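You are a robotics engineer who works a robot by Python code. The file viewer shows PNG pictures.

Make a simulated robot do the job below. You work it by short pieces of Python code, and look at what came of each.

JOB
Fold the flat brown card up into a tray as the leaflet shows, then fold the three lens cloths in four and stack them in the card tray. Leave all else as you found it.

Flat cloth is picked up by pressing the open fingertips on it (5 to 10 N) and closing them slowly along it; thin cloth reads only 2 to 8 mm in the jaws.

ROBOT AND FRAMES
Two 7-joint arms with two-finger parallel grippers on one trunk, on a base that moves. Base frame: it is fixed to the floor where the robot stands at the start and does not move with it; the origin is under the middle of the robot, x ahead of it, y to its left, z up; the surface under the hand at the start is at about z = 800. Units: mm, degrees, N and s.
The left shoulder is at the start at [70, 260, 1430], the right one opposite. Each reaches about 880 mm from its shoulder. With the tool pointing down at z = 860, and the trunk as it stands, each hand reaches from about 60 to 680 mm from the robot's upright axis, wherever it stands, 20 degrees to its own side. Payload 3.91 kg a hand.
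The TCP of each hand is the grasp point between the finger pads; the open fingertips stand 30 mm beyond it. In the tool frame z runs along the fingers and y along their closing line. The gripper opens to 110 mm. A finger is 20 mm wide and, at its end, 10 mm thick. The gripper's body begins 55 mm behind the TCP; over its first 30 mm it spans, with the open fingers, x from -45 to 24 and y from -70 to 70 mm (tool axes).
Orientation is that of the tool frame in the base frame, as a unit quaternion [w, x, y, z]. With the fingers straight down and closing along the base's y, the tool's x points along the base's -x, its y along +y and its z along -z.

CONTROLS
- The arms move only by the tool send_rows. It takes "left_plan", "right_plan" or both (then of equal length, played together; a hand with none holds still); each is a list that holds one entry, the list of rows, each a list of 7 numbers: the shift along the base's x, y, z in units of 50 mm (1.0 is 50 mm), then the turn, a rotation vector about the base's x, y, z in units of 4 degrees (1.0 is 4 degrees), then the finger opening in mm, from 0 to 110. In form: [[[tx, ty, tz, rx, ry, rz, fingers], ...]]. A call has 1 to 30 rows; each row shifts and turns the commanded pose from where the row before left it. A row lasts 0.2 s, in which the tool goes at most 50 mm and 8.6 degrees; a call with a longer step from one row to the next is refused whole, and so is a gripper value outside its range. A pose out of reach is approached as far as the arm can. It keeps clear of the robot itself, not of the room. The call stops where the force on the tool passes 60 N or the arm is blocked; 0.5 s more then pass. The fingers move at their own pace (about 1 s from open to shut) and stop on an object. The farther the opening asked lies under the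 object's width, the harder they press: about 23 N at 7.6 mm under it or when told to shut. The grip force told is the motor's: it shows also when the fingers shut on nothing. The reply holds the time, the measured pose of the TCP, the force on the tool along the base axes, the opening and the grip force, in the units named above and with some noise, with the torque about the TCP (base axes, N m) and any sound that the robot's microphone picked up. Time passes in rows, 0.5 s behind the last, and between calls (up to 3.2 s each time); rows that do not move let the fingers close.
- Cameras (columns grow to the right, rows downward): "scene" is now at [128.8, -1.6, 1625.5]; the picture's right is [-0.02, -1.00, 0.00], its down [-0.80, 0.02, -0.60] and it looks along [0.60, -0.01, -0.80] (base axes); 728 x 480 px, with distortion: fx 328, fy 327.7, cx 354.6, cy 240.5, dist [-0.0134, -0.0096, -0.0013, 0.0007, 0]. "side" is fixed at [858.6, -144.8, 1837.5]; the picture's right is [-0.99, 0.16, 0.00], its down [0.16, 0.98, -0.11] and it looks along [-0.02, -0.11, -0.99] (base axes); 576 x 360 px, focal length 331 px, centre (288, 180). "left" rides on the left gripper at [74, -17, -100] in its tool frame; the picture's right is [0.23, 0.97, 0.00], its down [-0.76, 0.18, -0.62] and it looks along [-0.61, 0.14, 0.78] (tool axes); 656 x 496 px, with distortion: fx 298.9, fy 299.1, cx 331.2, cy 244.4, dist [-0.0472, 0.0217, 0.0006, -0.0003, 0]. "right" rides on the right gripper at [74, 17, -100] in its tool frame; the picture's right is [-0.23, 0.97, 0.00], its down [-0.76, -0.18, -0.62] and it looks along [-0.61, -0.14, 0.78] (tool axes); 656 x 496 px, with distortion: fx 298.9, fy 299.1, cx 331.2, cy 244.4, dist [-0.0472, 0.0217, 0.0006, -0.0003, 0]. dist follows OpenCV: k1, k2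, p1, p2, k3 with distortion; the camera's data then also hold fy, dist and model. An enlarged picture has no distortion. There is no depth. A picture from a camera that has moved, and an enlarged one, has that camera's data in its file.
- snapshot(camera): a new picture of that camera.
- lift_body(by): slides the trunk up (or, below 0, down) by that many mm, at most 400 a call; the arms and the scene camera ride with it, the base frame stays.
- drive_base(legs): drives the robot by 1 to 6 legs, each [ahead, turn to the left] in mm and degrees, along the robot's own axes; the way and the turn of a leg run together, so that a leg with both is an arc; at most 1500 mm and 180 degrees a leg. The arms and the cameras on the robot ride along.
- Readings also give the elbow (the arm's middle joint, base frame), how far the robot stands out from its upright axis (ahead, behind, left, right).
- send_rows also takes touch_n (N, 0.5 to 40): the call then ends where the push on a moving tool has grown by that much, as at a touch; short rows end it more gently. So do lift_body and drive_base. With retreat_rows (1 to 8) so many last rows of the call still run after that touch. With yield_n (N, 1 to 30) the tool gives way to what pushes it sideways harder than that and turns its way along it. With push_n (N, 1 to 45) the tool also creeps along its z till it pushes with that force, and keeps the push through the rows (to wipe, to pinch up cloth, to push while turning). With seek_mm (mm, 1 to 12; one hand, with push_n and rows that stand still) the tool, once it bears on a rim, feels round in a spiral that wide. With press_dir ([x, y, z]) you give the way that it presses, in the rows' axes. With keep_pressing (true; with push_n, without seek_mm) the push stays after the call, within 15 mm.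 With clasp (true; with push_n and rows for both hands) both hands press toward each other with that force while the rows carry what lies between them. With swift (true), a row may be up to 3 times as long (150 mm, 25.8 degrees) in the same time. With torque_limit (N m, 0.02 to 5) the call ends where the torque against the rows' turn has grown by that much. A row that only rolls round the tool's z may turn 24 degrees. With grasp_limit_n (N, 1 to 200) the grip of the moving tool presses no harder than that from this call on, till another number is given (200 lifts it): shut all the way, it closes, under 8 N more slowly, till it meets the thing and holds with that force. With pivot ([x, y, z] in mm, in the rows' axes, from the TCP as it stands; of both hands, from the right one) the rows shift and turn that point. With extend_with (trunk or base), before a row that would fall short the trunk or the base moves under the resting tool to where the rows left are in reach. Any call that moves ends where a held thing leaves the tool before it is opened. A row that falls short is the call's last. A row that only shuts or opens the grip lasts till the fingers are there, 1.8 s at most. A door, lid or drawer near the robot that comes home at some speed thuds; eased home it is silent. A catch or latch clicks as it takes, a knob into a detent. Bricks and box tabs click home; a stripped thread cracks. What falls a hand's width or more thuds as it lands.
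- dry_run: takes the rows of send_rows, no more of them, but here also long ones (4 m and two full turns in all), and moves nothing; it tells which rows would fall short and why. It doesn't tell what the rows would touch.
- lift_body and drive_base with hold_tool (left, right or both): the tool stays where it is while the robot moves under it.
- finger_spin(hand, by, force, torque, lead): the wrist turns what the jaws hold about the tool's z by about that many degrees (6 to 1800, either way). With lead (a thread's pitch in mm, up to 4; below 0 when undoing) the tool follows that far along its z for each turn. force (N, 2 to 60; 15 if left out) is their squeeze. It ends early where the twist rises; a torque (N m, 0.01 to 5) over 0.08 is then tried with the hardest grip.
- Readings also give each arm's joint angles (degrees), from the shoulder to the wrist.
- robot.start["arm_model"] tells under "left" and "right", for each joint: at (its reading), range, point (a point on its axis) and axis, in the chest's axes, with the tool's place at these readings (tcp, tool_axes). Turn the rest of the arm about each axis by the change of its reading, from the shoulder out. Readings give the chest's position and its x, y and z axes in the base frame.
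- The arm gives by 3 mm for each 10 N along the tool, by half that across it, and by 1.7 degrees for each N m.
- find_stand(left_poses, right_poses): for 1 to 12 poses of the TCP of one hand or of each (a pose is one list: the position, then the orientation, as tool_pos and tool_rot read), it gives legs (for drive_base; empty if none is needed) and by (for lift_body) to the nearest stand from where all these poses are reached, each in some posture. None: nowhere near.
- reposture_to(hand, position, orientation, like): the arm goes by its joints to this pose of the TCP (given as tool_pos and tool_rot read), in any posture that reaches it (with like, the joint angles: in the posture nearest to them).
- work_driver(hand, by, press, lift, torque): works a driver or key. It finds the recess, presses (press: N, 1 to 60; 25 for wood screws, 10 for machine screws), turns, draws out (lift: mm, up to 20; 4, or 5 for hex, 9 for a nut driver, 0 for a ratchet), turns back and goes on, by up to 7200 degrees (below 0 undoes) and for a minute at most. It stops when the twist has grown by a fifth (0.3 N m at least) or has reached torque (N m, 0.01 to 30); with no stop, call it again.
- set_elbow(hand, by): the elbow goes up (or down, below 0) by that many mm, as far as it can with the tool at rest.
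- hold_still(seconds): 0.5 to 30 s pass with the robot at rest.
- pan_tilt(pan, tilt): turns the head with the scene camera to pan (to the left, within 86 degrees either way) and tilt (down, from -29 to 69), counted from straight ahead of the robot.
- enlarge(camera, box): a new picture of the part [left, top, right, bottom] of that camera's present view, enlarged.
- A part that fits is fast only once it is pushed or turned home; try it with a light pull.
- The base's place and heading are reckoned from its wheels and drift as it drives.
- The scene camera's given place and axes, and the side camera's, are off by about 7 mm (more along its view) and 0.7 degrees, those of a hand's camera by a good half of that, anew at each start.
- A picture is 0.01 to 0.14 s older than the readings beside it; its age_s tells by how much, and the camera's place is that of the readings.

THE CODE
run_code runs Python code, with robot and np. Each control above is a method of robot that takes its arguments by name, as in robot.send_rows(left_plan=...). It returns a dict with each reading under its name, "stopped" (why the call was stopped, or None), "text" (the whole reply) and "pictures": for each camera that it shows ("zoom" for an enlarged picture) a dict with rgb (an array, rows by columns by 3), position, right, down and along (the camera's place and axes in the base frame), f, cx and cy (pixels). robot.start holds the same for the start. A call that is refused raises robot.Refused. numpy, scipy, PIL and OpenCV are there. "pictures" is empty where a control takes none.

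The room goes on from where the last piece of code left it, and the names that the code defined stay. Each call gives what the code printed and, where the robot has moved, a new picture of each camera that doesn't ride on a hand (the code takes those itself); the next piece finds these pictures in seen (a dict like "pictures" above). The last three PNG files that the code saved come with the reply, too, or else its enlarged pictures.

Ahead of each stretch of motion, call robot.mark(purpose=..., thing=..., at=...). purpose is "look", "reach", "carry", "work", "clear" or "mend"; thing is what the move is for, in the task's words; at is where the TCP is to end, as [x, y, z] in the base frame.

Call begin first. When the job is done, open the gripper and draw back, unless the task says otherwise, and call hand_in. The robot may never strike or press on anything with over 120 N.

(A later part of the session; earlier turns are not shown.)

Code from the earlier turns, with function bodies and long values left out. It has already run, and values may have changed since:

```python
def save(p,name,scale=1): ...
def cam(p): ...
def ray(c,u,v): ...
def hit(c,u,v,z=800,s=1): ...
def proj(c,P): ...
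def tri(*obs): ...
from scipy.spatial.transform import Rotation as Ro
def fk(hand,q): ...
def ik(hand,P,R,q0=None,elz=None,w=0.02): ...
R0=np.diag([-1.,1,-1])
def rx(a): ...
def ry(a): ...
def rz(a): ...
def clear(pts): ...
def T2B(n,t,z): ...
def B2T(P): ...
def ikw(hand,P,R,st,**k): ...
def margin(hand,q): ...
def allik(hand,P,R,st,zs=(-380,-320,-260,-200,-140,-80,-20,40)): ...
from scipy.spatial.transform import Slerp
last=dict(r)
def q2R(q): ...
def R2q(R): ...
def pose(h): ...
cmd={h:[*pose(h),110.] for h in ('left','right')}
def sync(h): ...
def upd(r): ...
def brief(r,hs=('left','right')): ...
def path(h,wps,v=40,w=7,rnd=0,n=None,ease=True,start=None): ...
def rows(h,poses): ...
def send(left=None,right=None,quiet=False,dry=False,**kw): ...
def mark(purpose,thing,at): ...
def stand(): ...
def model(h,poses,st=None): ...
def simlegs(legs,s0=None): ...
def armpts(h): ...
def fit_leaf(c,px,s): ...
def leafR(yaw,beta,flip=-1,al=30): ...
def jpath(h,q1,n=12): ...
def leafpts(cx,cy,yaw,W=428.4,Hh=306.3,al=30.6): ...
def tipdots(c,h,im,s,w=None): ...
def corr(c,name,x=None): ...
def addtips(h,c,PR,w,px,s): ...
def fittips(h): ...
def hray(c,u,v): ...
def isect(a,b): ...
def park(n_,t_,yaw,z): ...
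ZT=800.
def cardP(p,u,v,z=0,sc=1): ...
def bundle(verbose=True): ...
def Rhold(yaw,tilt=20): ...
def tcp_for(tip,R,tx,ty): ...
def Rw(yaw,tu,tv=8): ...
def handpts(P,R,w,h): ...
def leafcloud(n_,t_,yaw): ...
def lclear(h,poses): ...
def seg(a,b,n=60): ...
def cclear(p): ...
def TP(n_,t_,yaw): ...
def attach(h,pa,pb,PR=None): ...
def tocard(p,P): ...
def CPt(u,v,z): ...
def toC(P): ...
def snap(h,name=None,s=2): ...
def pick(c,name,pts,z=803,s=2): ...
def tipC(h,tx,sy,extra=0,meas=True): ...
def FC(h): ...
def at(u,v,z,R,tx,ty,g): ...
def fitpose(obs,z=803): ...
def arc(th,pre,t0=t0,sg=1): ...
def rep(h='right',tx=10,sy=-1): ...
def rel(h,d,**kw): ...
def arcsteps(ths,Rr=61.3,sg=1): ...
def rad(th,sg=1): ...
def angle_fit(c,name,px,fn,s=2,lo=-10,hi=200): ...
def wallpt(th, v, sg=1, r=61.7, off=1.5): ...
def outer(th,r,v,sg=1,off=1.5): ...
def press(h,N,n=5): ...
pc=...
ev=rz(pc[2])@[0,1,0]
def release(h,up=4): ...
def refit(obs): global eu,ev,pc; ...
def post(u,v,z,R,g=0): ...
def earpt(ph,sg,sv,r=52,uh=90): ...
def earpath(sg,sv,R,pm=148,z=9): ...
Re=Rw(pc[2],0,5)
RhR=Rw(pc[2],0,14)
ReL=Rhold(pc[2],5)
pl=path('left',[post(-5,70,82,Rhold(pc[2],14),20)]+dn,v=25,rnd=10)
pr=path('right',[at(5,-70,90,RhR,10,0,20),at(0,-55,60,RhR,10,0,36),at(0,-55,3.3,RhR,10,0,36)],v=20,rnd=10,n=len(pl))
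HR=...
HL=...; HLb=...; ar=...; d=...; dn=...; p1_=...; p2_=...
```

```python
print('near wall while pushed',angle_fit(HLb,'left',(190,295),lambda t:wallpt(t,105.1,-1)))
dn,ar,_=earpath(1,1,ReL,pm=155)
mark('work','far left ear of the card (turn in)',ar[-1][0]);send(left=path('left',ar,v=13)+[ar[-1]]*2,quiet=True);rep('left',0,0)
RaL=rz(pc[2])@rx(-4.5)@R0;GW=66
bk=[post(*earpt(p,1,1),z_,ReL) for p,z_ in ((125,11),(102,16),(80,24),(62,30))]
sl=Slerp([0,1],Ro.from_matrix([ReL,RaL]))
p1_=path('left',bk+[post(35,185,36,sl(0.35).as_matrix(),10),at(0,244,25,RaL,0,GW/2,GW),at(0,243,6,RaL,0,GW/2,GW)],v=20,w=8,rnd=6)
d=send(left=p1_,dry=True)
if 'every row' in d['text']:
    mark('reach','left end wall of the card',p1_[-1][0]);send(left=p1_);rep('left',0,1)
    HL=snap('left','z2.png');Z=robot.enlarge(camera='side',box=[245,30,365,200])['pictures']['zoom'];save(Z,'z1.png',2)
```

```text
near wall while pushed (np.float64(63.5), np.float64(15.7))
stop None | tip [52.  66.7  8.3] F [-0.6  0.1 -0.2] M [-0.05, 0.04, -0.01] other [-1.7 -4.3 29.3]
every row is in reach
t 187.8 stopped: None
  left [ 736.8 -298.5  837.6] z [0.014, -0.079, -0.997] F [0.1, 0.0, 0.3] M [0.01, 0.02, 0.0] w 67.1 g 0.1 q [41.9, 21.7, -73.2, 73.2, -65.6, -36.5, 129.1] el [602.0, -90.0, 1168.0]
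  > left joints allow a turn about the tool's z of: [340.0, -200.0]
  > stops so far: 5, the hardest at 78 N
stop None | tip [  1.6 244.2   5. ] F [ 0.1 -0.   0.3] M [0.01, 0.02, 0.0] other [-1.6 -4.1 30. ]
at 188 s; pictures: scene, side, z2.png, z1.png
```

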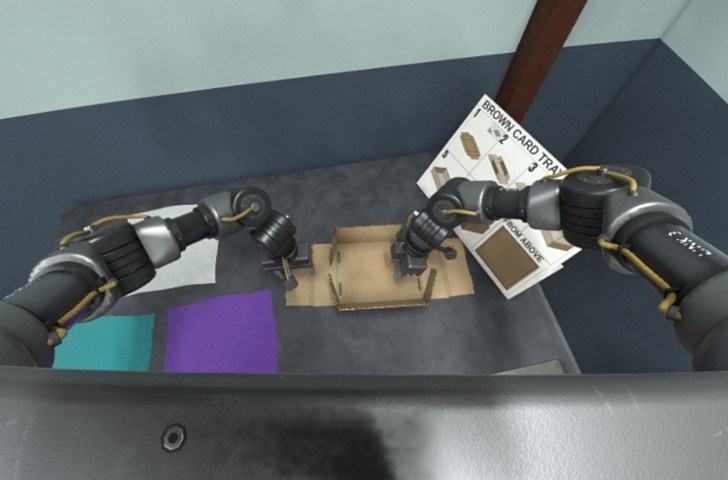

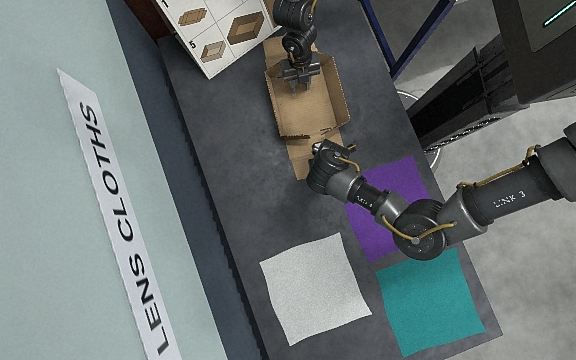

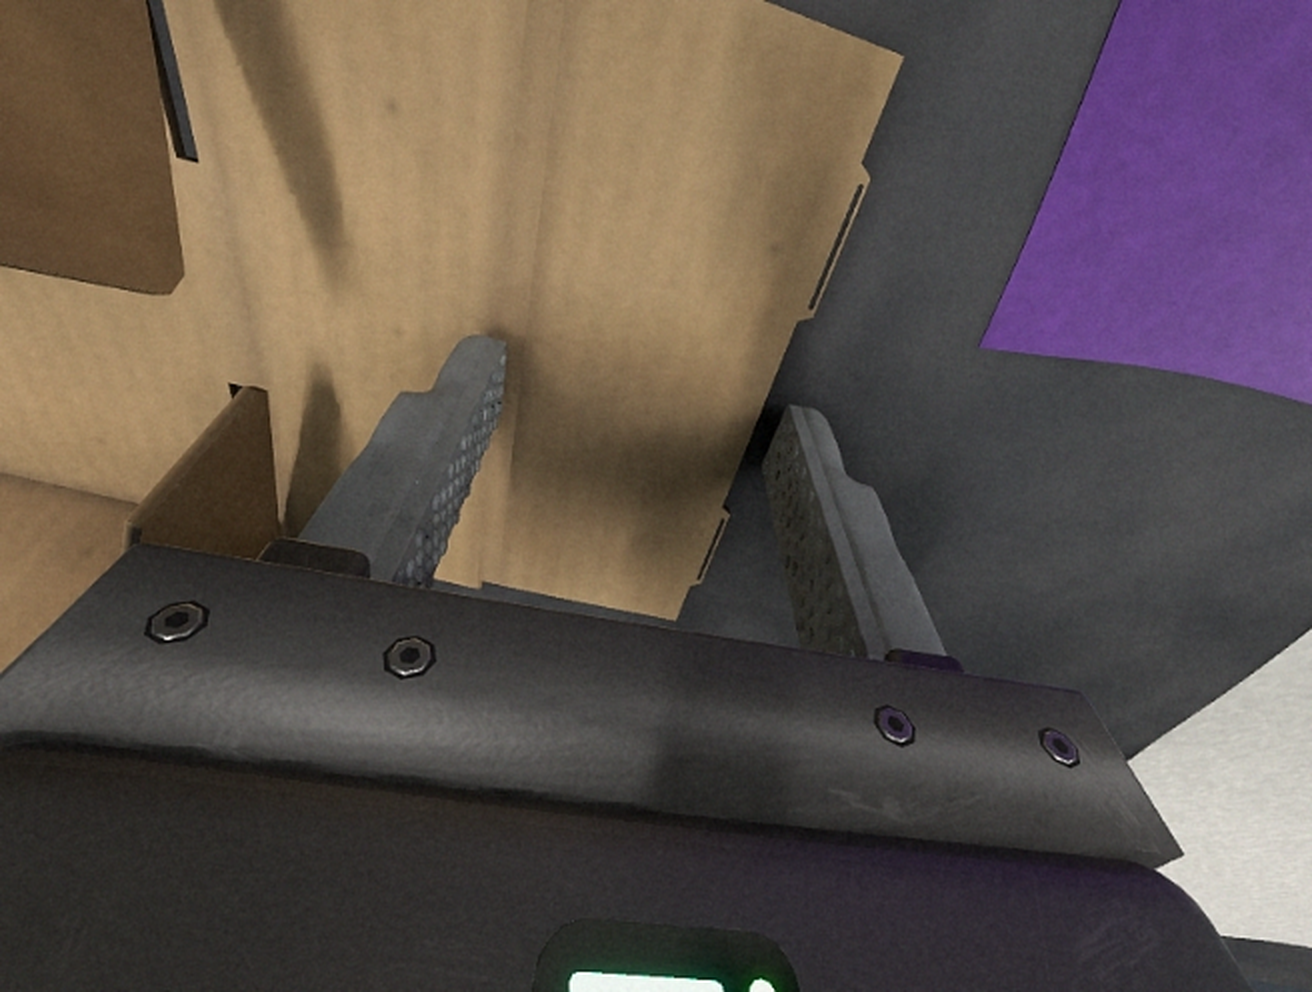

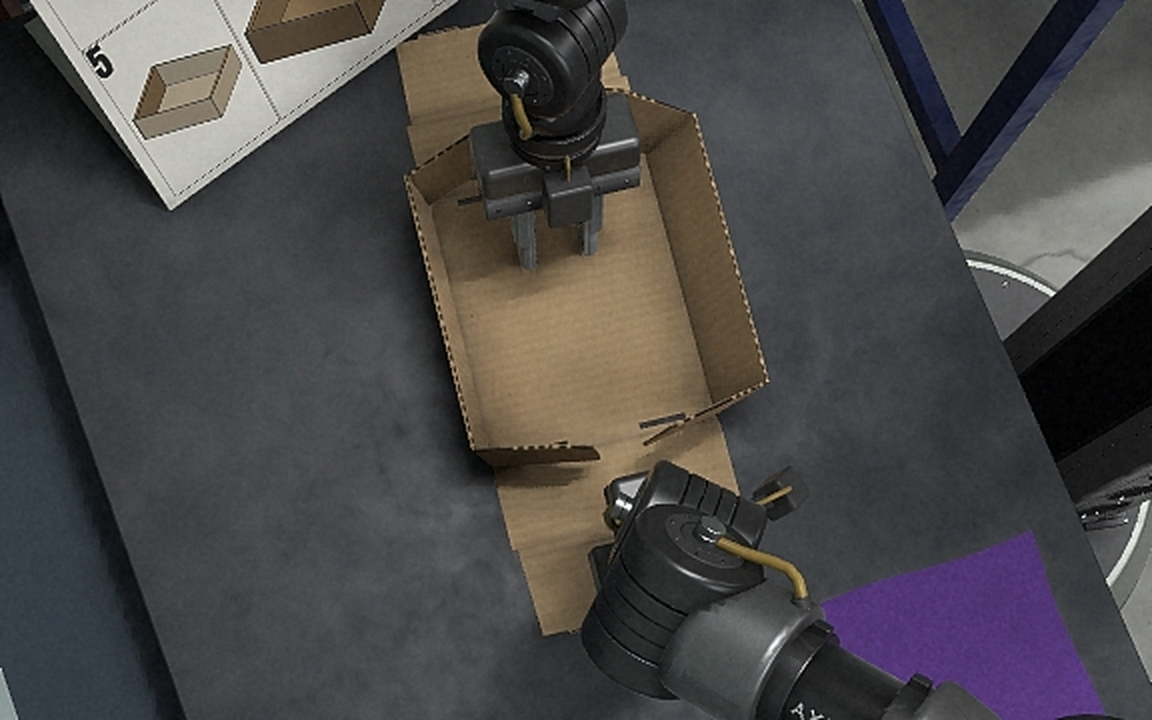

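```python
print('tip edge',pick(HL,'left',[(904,57),(798,323),(726,505),(677,621)]),'rim creases',pick(HL,'left',[(515,100),(555,100),(474,480),(503,480)]),'base crease',pick(HL,'left',[(205,50),(245,280)]),'slot',pick(HL,'left',[(177,158),(198,162)]))
sync('right');cmd['right'][2]=36.;press('right',42,3);sync('left');cmd['left'][2]=GW
def aL(v,z,g=GW,R=None): return at(0,v,z,RaL if R is None else R,0,g/2,g)
mark('work','left end wall of the card (fold up)',aL(212,48)[0])
send(left=path('left',[aL(241.5,2),aL(240.5,-0.4),aL(238,-0.4)],v=2.5,ease=False),quiet=True);rep('left',0,1)
r=rel('left',[(0,0,0)]*5+[(0,0,.7)]*5,push_n=14,press_dir=[*map(float,-ev)]);rep('left',0,1)
HL=snap('left','z2.png')
```

```text
tip edge [array([-78. , 239.8,   3. ]), array([-26.7, 239.8,   3. ]), array([ 28.9, 240.1,   3. ]), array([ 81.8, 239.4,   3. ])] rim creases [array([-54.5, 172.4,   3. ]), array([-56.3, 180. ,   3. ]), array([ 41.1, 169.1,   3. ]), array([ 38.6, 177.3,   3. ])] base crease [array([-48.5, 113.5,   3. ]), array([ -3.3, 112.4,   3. ])] slot [array([-27.2, 102.8,   3. ]), array([-27.6, 107.2,   3. ])]
pressing right None [-4.  -5.  42.3]
stop None | tip [  0.4 240.8   0.7] F [1.1 5.  4.6] M [0.29, 0.02, -0.02] other [-3.7 -6.5 42.7]
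stop None | tip [  0.2 239.3   1.9] F [ 0.8 12.7 -0.2] M [0.35, 0.04, -0.04] other [-4.  -7.  41.9]
at 192 s; pictures: scene, side, z2.png
```

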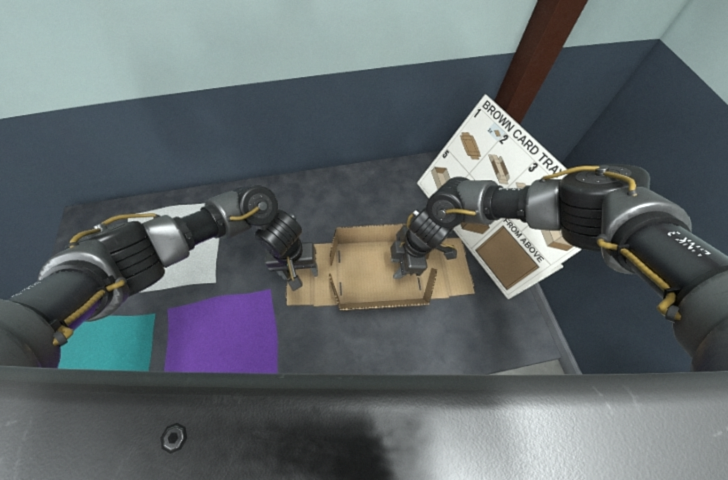

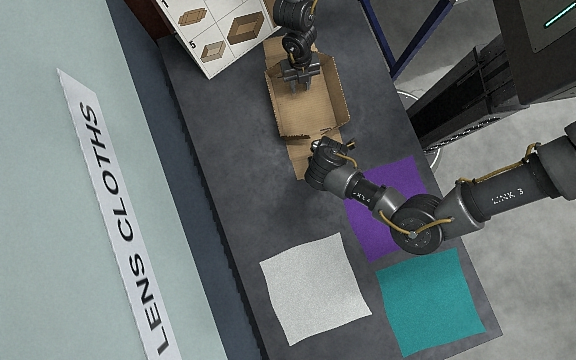

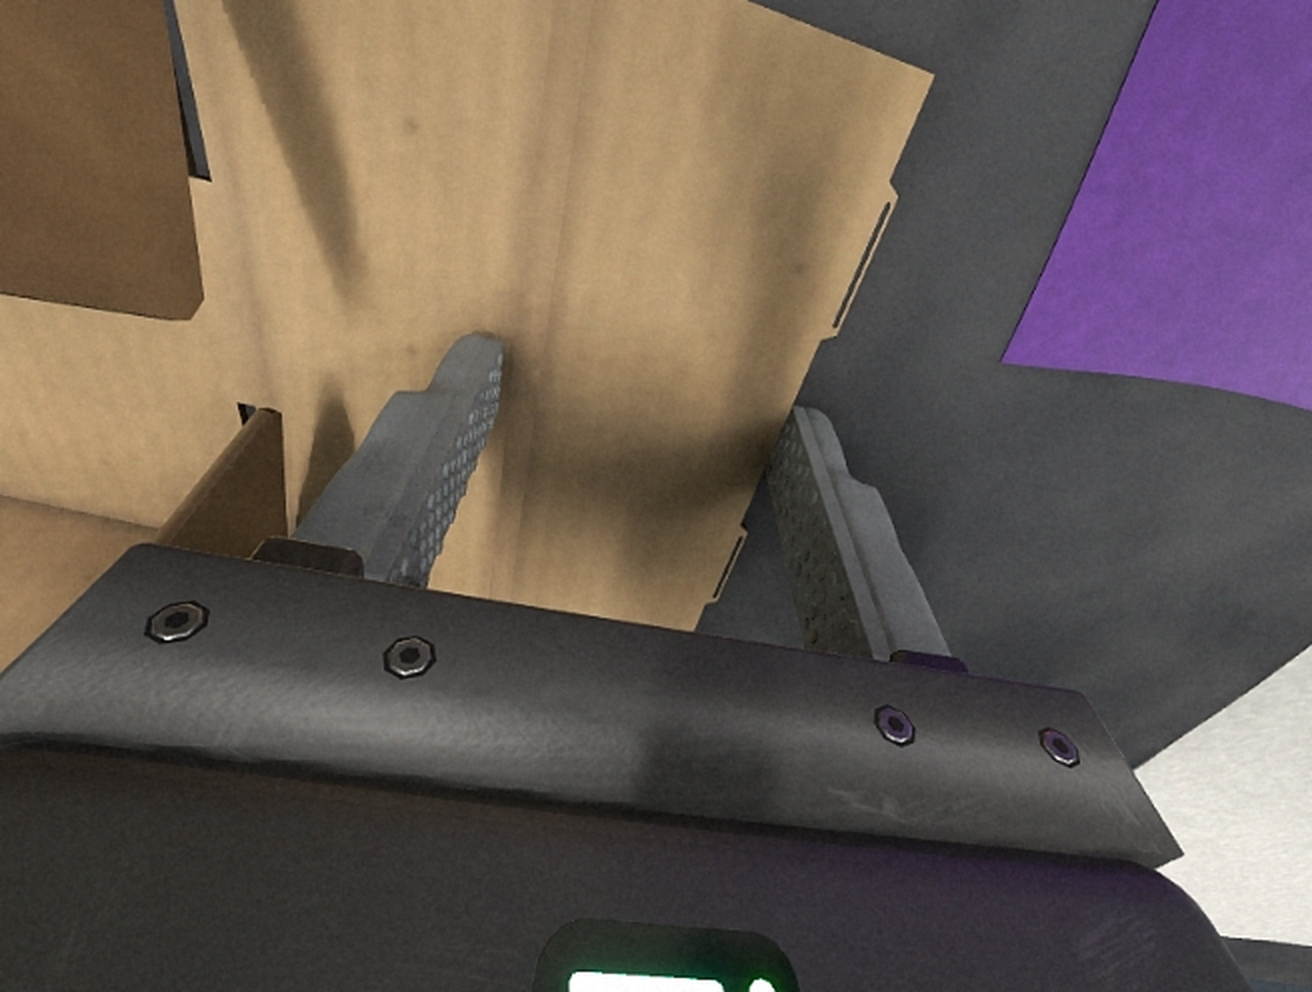

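```python
import inspect
np.set_printoptions(precision=2,suppress=True)
pL=snap('left','L.png'); pR=snap('right','R.png')
z=robot.enlarge(camera='side',box=[270,70,450,200])['pictures']['zoom']; save(z,'S.png')
rep('left',0,1); print(tipC('left',0,-1))
print(last['text'])
```

```text
stop None | tip [  0.23 239.34   1.87] F [ 0.82 12.68 -0.2 ] M [0.35, 0.04, -0.04] other [-3.99 -7.05 41.9 ]
[  0.24 170.68   6.26]
t: 192.1
left_tool_pos: [736.4, -304.8, 834.0]
left_tool_rot: [-0.001, -0.048, 0.998, -0.032]
left_wrist_force: [-0.4, 12.7, -0.2]
left_ft_torque: [0.35, 0.04, -0.04]
left_gripper_width: 68.8
left_grip_force: 6.0
left_joint angles: [42.1, 19.8, -73.4, 70.7, -66.4, -37.0, 129.2]
left_elbow: [606.0, -102.0, 1166.0]
right_tool_pos: [761.5, -562.7, 834.6]
right_tool_rot: [-0.082, 0.734, -0.669, -0.086]
right_wrist_force: [-3.3, -7.4, 41.9]
right_still pressing with: 42
right_ft_torque: [-0.35, 0.29, 0.02]
right_gripper_width: 36.3
right_grip_force: 1.0
right_joint angles: [58.1, 15.8, -107.6, 68.9, -44.0, -9.9, 45.1]
right_elbow: [679.0, -795.0, 1227.0]
left joints allow a turn about the tool's z of: [340.0, -190.0]
trunk travel left (down, up): [-941.0, -1.0]
robot x, y, heading: [292.2, -467.0, 1.3]
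stands out: [540.0, 280.0, 440.0, 410.0]
chest position: [286.3, -466.7, 1431.5]
chest axes: [[0.9998, 0.0199, 0.0036], [-0.0199, 0.9998, -0.0015], [-0.0036, 0.0014, 1.0]]
head pan, tilt: [0.0, 61.9]
stops so far: 5, the hardest at 78 N
at 192 s; pictures: L.png, R.png, S.png
```

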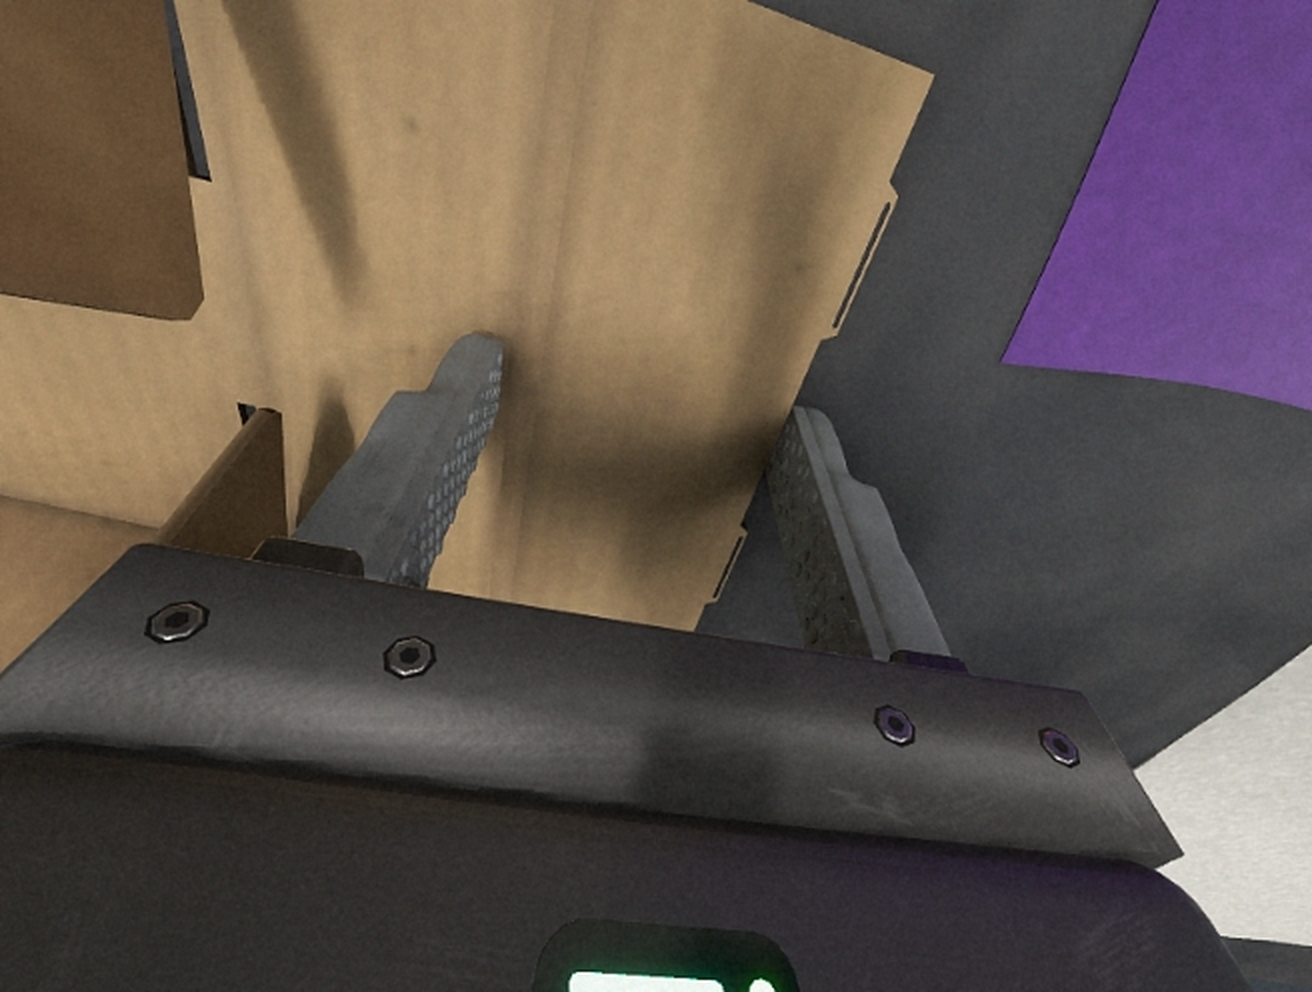

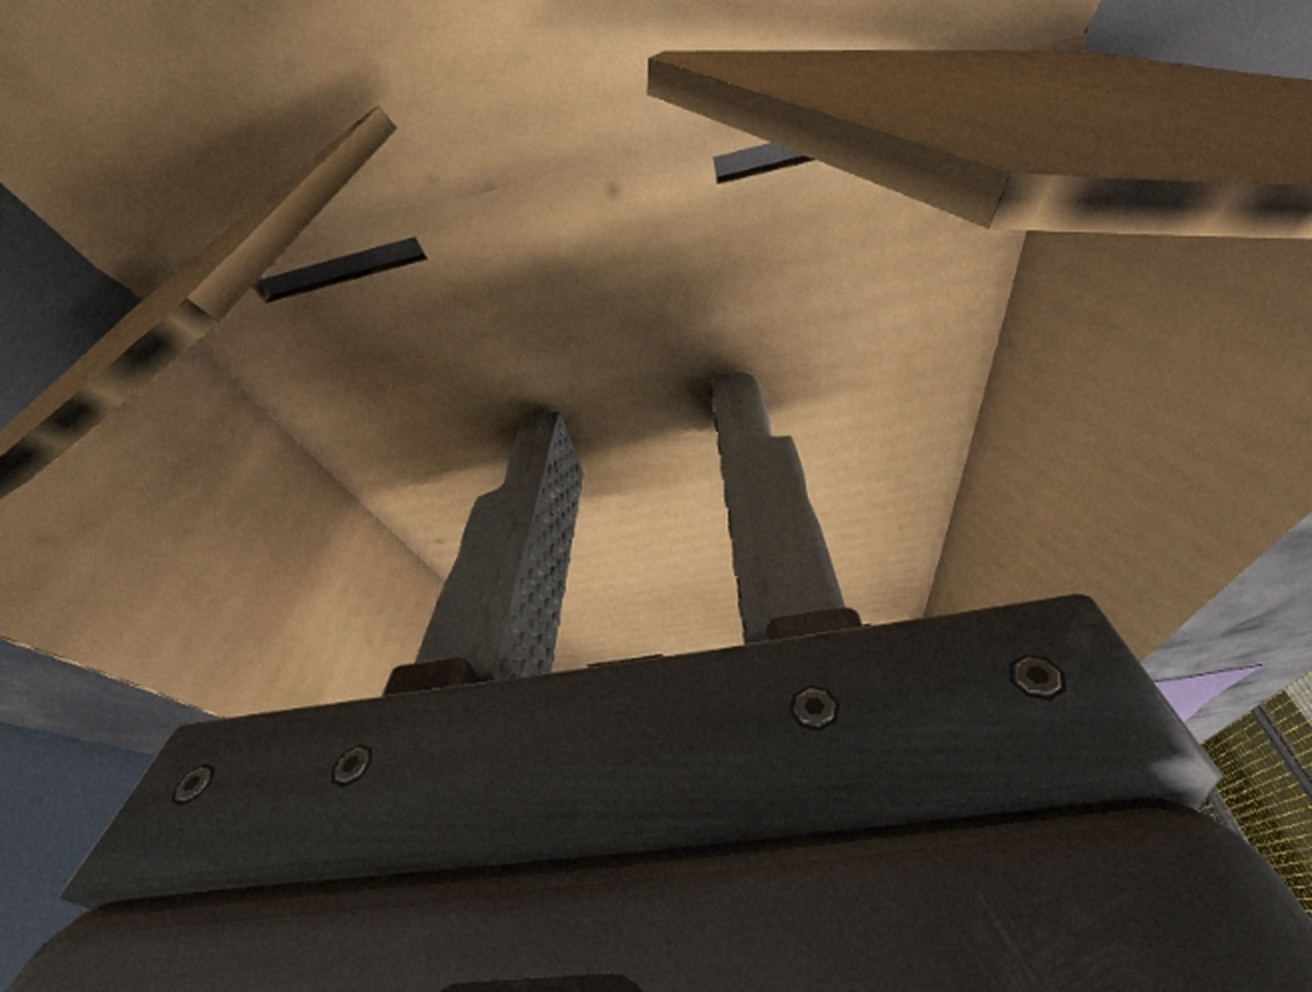

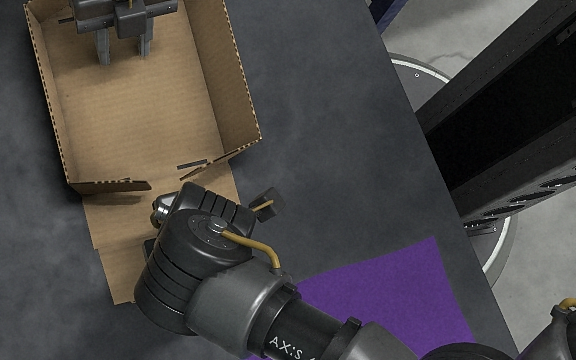

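```python
def arcv(ths,Rr,sg=1):
    p=[np.array([0,sg*Rr*np.cos(np.radians(t)),Rr*np.sin(np.radians(t))]) for t in ths];return [b-a for a,b in zip(p,p[1:])]
mark('work','left end wall of the card',CPt(0,178,88))
st=arcv([1,2,5,10,16,22,28,34,40,46,51,54],58)
st[0]=st[0]+[0,-1.3,0]
r=rel('left',st)
rep('left',0,1); brief(r,('left',))
pL=snap('left','L.png'); pR=snap('right','R.png')
```

```text
stop None | tip [  0.22 212.03  52.9 ] F [-0.78 10.72 11.7 ] M [0.7, 0.1, 0.03] other [-2.24 -6.52 40.5 ]
t 194.8 stopped: None
  left [ 739.  -332.   884.7] z [0.003, -0.054, -0.999] F [-1.8, 10.6, 11.7] M [0.7, 0.1, 0.03] w 68.2 g 5.1 q [46.6, 17.9, -73.3, 77.7, -77.2, -37.7, 142.6] el [628.0, -114.0, 1183.0]
  > left joints allow a turn about the tool's z of: [350.0, -40.0]
  > stops so far: 5, the hardest at 78 N
at 195 s; pictures: scene, side, L.png, R.png
```

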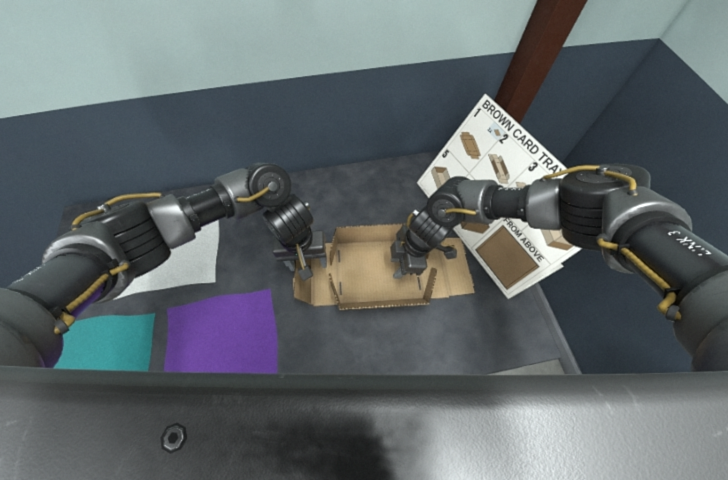

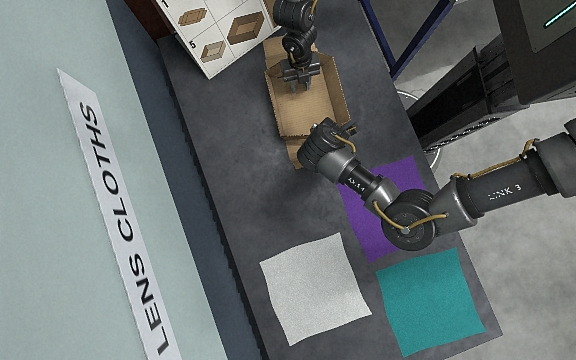

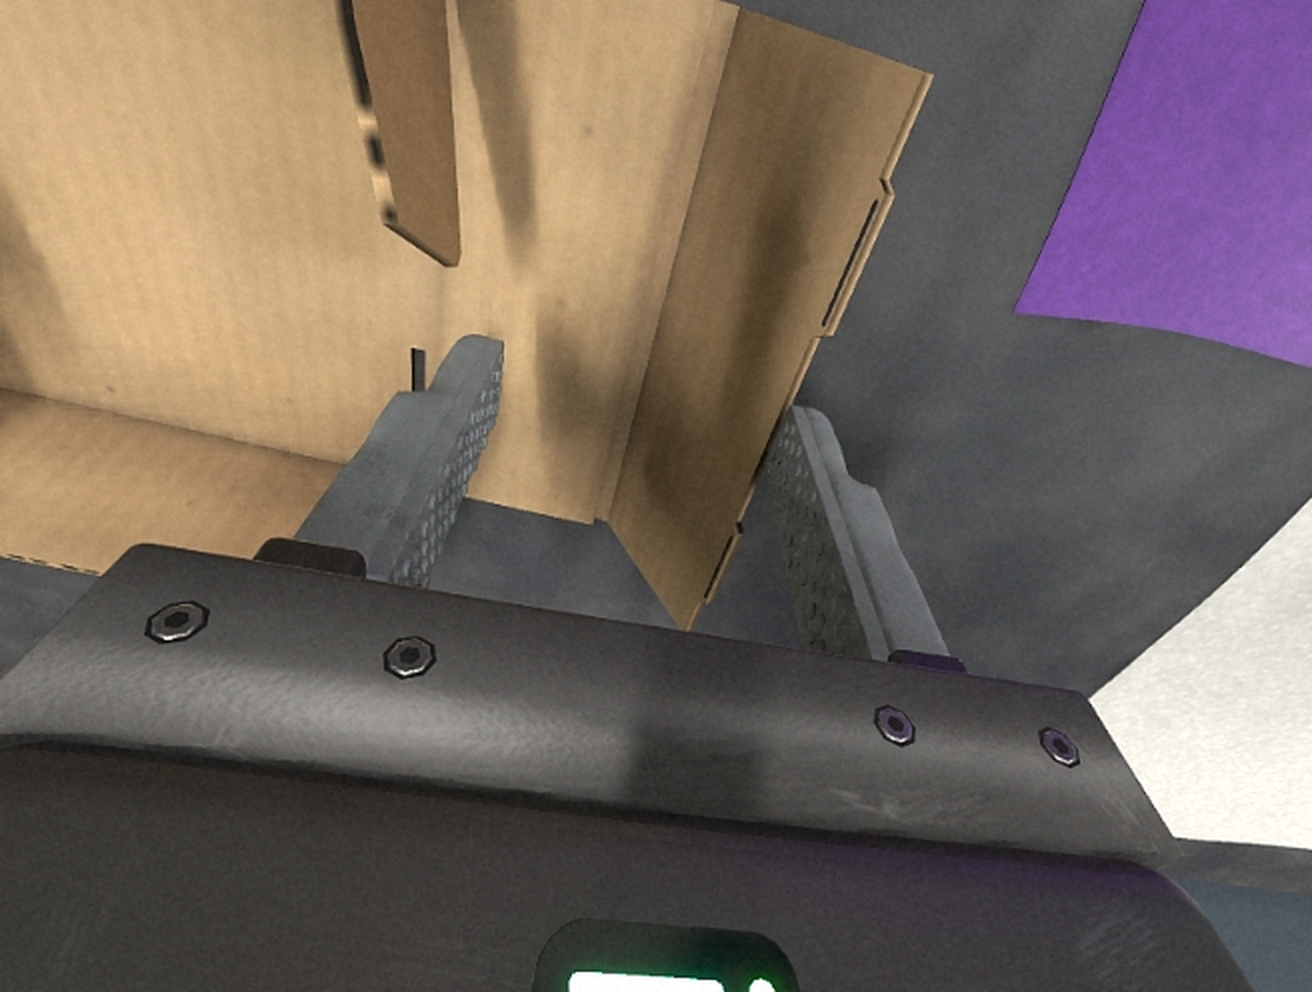

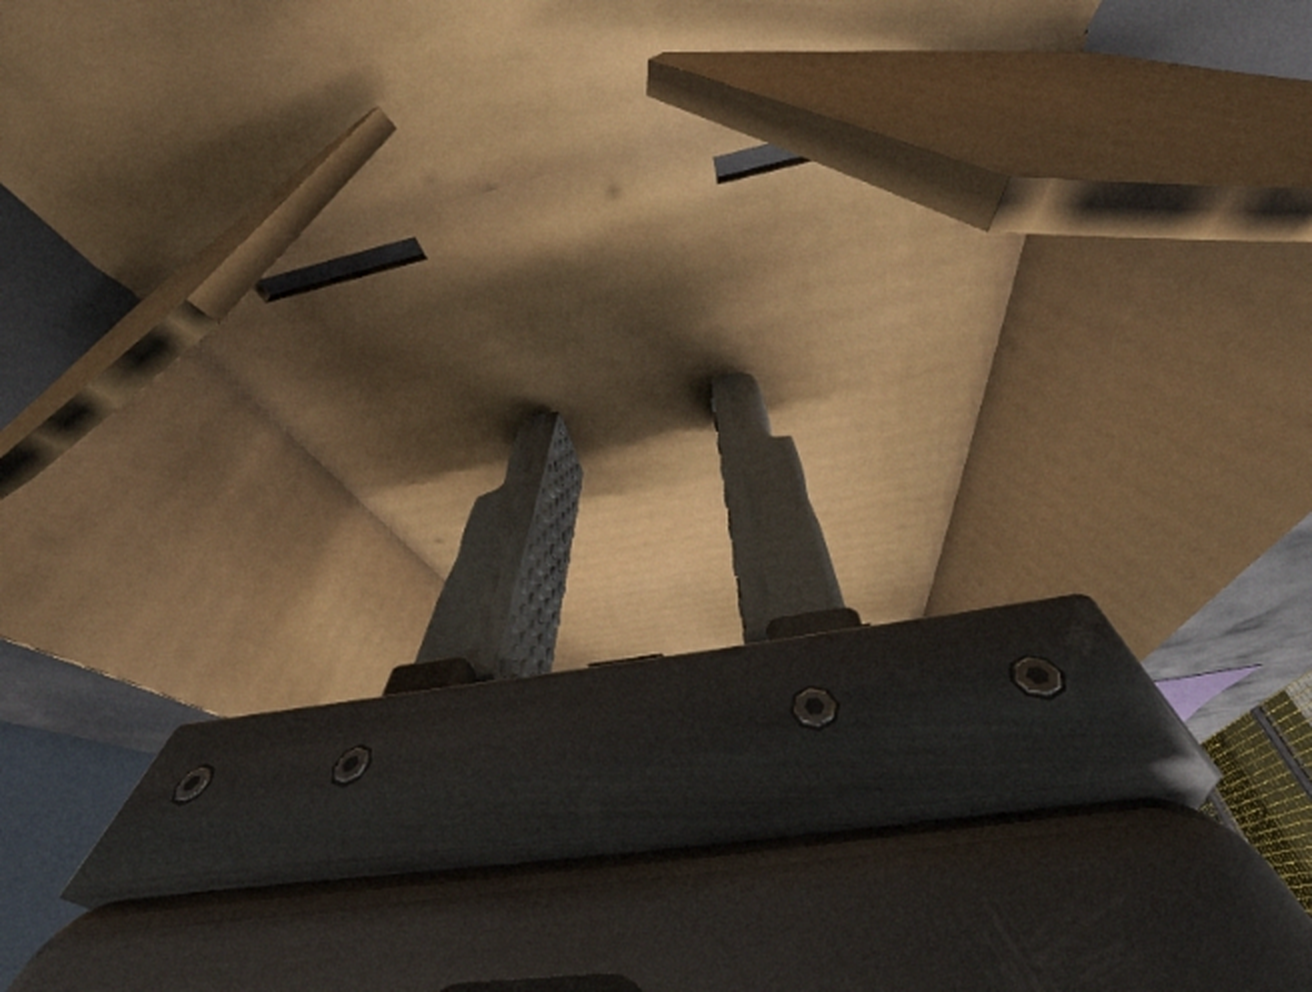

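```python
VH=111.0
def RtL(tau): return rz(pc[2])@rx(-tau)@R0
def bL(s,z,tau,g=0,u=0): return at(u,VH+s,z,RtL(tau),0,-(g/2+10),g)   # by B's back tip corner
def aLp(s,z,tau,g,u=0): return at(u,VH+s,z,RtL(tau),0,g/2,g)          # by A's pad tip corner
for j in robot.start['arm_model']['left'] if isinstance(robot.start['arm_model']['left'],list) else robot.start['arm_model']['left'].items(): print(j)
print(cmd['left'][0],pose('left')[0])
wp=[bL(137,3,10),bL(104,48,10),bL(62,86,12),bL(20,102,15),bL(-30,92,20,20),bL(-52,68,22,46),aLp(3,35,10,35),aLp(2,20,0,12)]
for i in range(1,len(wp)+1):
    r=robot.dry_run(left_plan=[rows('left',wp[:i])])
print(r['text'])
```

```text
('at', [15.16, -8.93, -9.37, 96.88, -15.01, -114.09, 25.18])
('range', [[-66.0, 170.0], [-23.0, 147.0], [-147.0, 147.0], [2.0, 144.0], [-84.0, 84.0], [-115.0, 115.0], [-172.0, 172.0]])
('point', [[69.8, 187.9, 0.1], [69.8, 260.2, 0.1], [99.1, 242.6, -108.2], [196.9, 196.5, -352.0], [419.1, 158.3, -288.7], [483.1, 128.2, -257.0], [483.1, 128.2, -312.0]])
('axis', [[0.0, -1.0, 0.0], [0.9652, 0.0, 0.2616], [-0.2584, 0.1553, 0.9535], [-0.1972, -0.9747, 0.1053], [-0.3698, 0.1735, 0.9128], [-0.4257, -0.9049, -0.0005], [-0.0005, -0.0003, 1.0]])
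('slides', [False, False, False, False, False, False, False])
('tcp', [483.2, 128.3, -447.0])
('tool_axes', [[-1.0, 0.0002, -0.0005], [0.0002, 1.0, 0.0003], [0.0005, 0.0003, -1.0]])
[ 738.82 -329.88  879.91] [ 739.  -332.   884.7]
every row is in reach
at 195 s; pictures: scene, side
```

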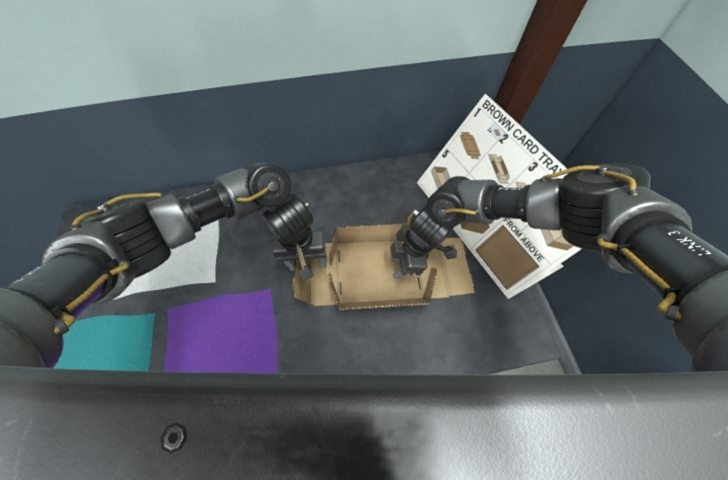

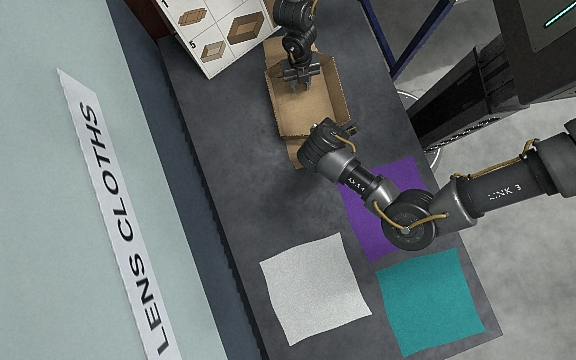

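```python
pp=path('left',wp,v=15,w=3)
mm=model('left',pp)
for k in range(0,len(mm),3):
    q,e,a,pts,P,R=mm[k];print(k,toC(P).round(0),np.round(q,0),round(e,2),round(a,2),pts[3].round(0))
```

```text
0 [  0. 187.  77.] [ 45.  19. -73.  79. -75. -38. 141.] 0.0 0.0 [ 622. -102. 1179.]
3 [  0. 222.  55.] [ 43.  25. -73.  79. -67. -35. 132.] 0.0 0.0 [ 601.  -67. 1175.]
6 [  0. 260.  33.] [ 40.  30. -73.  77. -60. -30. 123.] 0.0 0.0 [ 579.  -37. 1173.]
9 [ -0. 239.  63.] [ 42.  29. -72.  83. -66. -32. 130.] 0.0 0.0 [ 590.  -41. 1180.]
12 [  0. 209.  95.] [ 44.  27. -71.  87. -71. -32. 138.] 0.0 0.0 [ 604.  -54. 1186.]
15 [ -0. 173. 119.] [ 46.  24. -70.  89. -74. -32. 143.] 0.0 0.0 [ 618.  -73. 1189.]
18 [ -0. 132. 122.] [ 45.  20. -69.  87. -71. -32. 142.] 0.0 0.0 [ 621.  -94. 1182.]
21 [ -0. 104.  94.] [ 43.  18. -70.  81. -62. -30. 133.] 0.0 0.0 [ 612. -110. 1167.]
24 [ -0. 101.  75.] [ 44.  14. -73.  75. -64. -33. 134.] 0.0 0.0 [ 620. -136. 1167.]
27 [ -0. 104.  62.] [ 46.   9. -75.  68. -69. -38. 138.] 0.0 0.0 [ 632. -170. 1172.]
30 [  0. 107.  50.] [ 47.   5. -78.  61. -72. -40. 139.] 0.0 0.0 [ 637. -199. 1175.]
at 195 s; pictures: none, as the robot has not moved
```

```python
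mark('reach','left end wall of the card',bL(137,4,10)[0])
cmd['left'][0]=cmd['left'][0]-5*ev   # the real aim lies 5 mm further in than my note of it
wp=[aL(224,60),bL(125,54,9,14),bL(139,40,10,0),bL(138,6,10,0)]
r=send(left=path('left',wp,v=28,rnd=8)); sync('left'); cmd['left'][2]=0
print('B back tip',tipC('left',0,-1,10))
pL=snap('left','L.png')
RsR=rz(pc[2])@ry(3)@rz(-pc[2])@RhR
def inR(u,v,z,g,R=None): return at(u,v,z,RsR if R is None else R,10,-g/2,g)   # by the inner pad's lowest corner
print([toC(inR(-12,-35,3,110)[0]+RsR@[10,55,30]),toC(inR(-12,-35,3,110)[0]+RsR@[10,55,-25])])
z=robot.enlarge(camera='side',box=[250,50,400,180])['pictures']['zoom']; save(z,'S.png'); ZS=z
z=robot.enlarge(camera='scene',box=[270,200,480,330])['pictures']['zoom']; save(z,'Z.png'); ZC=z
```

```text
t 197.4 stopped: None
  left [ 731.5 -251.3  835.4] z [0.017, -0.189, -0.982] F [0.0, 0.2, -0.1] M [-0.04, -0.01, -0.01] w 0.0 g 18.3 q [39.6, 30.3, -71.8, 76.6, -59.3, -28.2, 121.5] el [578.0, -37.0, 1175.0]
  > left joints allow a turn about the tool's z of: [330.0, -190.0]
  > stops so far: 5, the hardest at 78 N
B back tip [  0.61 245.15   7.84]
[array([-121.85,  -34.59,    8.76]), array([-119.11,  -47.89,   62.05])]
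at 197 s; pictures: scene, side, L.png, S.png, Z.png
```

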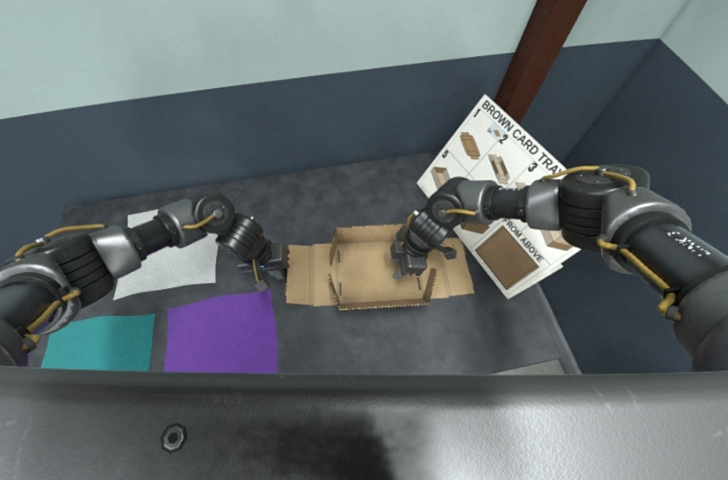

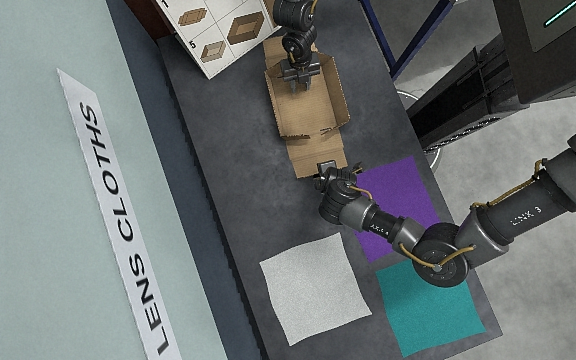

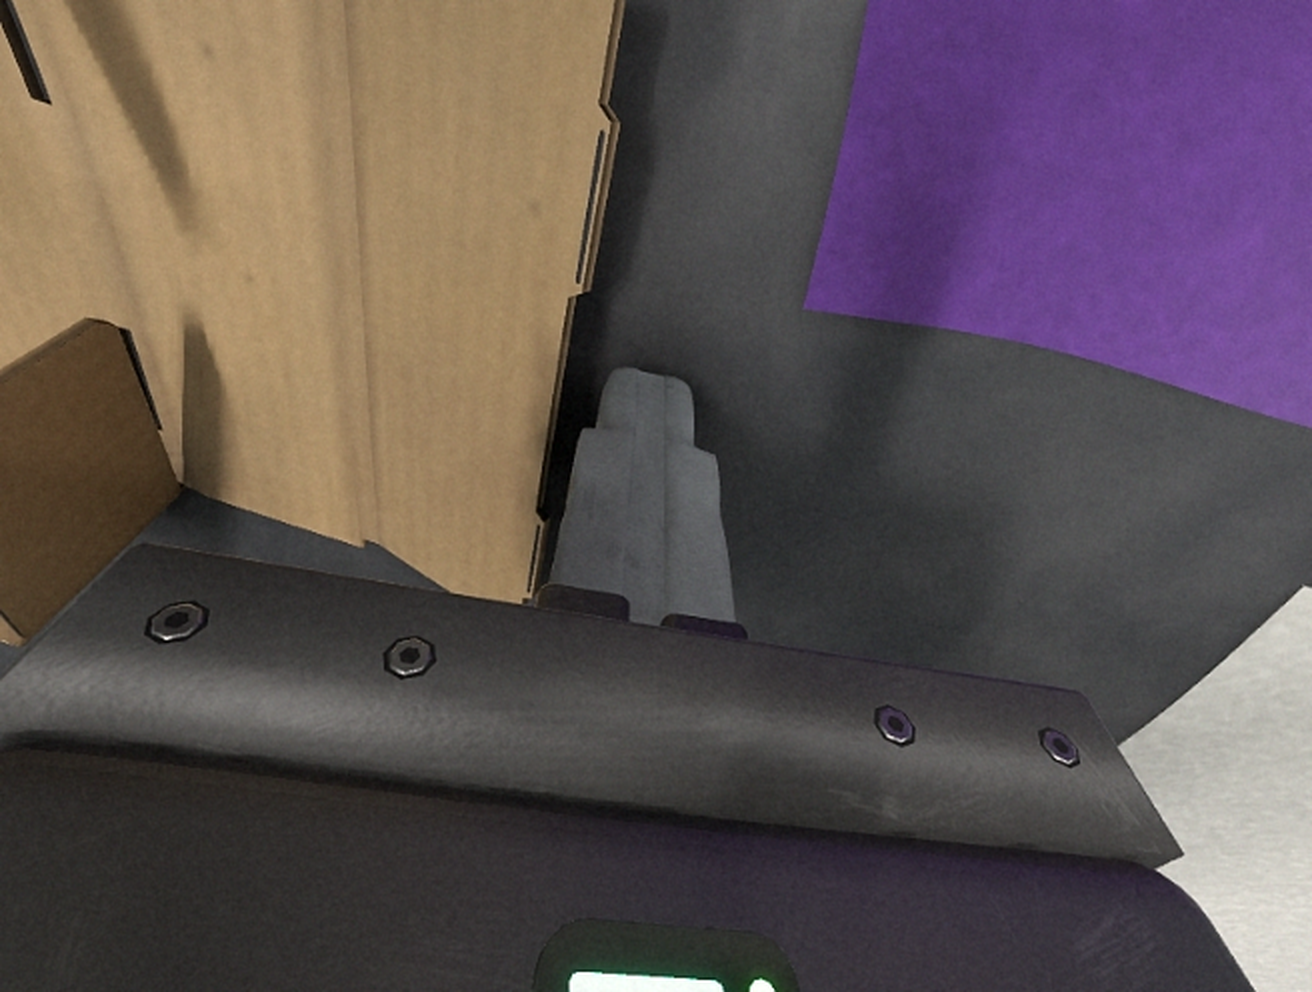

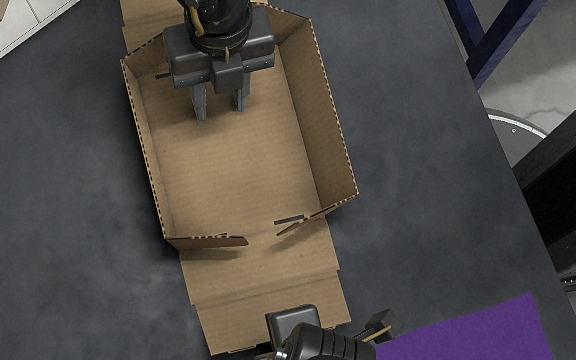

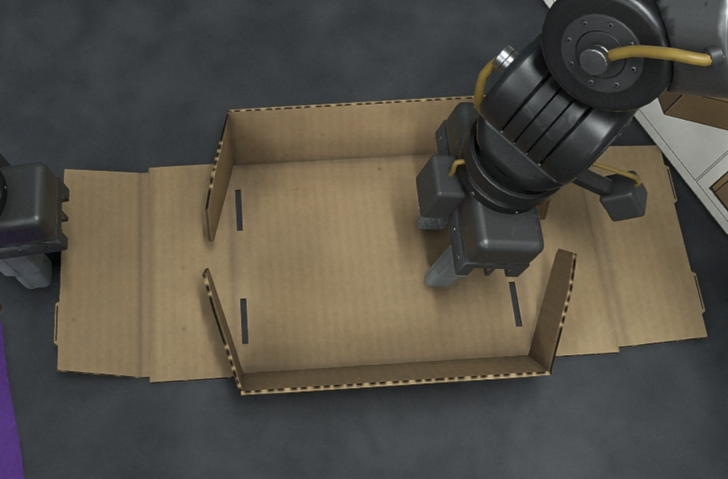

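```python
cL=corr(pL,'left')
for al in (8,12,15,18,22,26):
    v=171+8*np.cos(np.radians(al/2))+60.7*np.cos(np.radians(al));z=3+8*np.sin(np.radians(al/2))+60.7*np.sin(np.radians(al))
    print(al,round(v,1),round(z,1),toC(hit(cL,568,297,ZT+z,2)),toC(hit(cL,600,103,ZT+z,2)))
cs=corr(ZS,'side');cc=corr(ZC,'scene')
for nm,a,b in [('near top left',(358,194),(241,394)),('far top left',(165,240),(229,111)),('near ear top tip',(277,235),(205,270)),('far ear top tip',(246,239),(208,237)),('far top right',(122,61),None)]:
    if b: 
        try: t=tri([(cs,*a,1),(cc,*b,1)]);print(nm,toC(t[0]) if isinstance(t,tuple) else toC(t),t)
        except Exception as e: print('err',e)
```

```text
8 239.1 12.0 [-23.1  234.07  12.01] [-59.65 234.53  12.01]
12 238.3 16.5 [-24.96 235.22  16.46] [-60.16 235.67  16.46]
15 237.6 19.8 [-26.34 236.08  19.75] [-60.53 236.51  19.75]
18 236.6 23.0 [-27.7  236.92  23.01] [-60.91 237.34  23.01]
22 235.1 27.3 [-29.47 238.03  27.27] [-61.39 238.43  27.27]
26 233.4 31.4 [-31.21 239.1   31.41] [-61.87 239.49  31.41]
err not enough values to unpack (expected 4, got 2)
err not enough values to unpack (expected 4, got 2)
err not enough values to unpack (expected 4, got 2)
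err not enough values to unpack (expected 4, got 2)
at 197 s; pictures: none, as the robot has not moved
```

```python
for nm,a,b in [('near top left',(358,194),(241,394)),('far top left',(165,240),(229,111)),('near ear top tip',(277,235),(205,270)),('far ear top tip',(246,239),(208,237))]:
    P,e=tri((cs,*a,1),(cc,*b,1));print(nm,toC(P),e)
for a in [(358,194),(312,20)]: print(toC(hit(cs,*a,ZT+57,1)))
for a in [(241,394),(550,374)]: print(toC(hit(cc,*a,ZT+57,1)))
for a in [(244,299),(246,344),(512,282),(518,326)]: print('slot',toC(hit(cc,*a,803,1)))
```

```text
near top left [-115.65  104.81   56.05] [0.6, 0.6]
far top left [102.7  104.34  59.79] [0.4, 0.4]
near ear top tip [-19.65 126.18  45.65] [1.0, 1.0]
far ear top tip [ 12.3  121.85  34.62] [3.2, 3.2]
[-115.15  104.5    57.  ]
[-117.66 -101.51   57.  ]
[-116.21  105.32   57.  ]
[-116.96 -103.22   57.  ]
slot [-27.44 101.14   3.  ]
slot [-62.66 101.38   3.  ]
slot [ -27.89 -101.05    3.  ]
slot [-62.8  -99.83   3.  ]
at 197 s; pictures: none, as the robot has not moved
```

```python
tg=inR(-16,-35,7,110)
mark('reach','near long wall of the card',tg[0])
print('leaflet clearance',lclear('right',[inR(10,-42,66,90),inR(-16,-35,68,110),tg]))
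release('right',4); cmd['right'][2]=36
wp=[inR(22,-44,62,84),inR(0,-38,74,110),inR(-16,-35,68,110),tg]
r=send(right=path('right',wp,v=32,rnd=8))
print('inner tip',tipC('right',10,-1),'outer tip',tipC('right',10,1))
pR=snap('right','R.png')
```

```text
leaflet clearance [183, 203, 172]
released right [-0.15 -0.49  0.6 ] rose 6.1 for 22.1
t 201.3 stopped: None
  right [ 690.3 -549.7  841.2] z [-0.078, 0.235, -0.969] F [0.2, 0.0, 0.4] M [-0.01, 0.01, 0.0] w 110.0 g 0.0 q [55.5, 18.4, -106.3, 82.7, -47.3, -18.1, 52.6] el [667.0, -813.0, 1216.0]
  > right joints allow a turn about the tool's z of: [190.0, -240.0]
  > stops so far: 5, the hardest at 78 N
inner tip [-15.86 -34.92   6.6 ] outer tip [-125.68  -34.84   12.84]
at 201 s; pictures: scene, side, R.png
```

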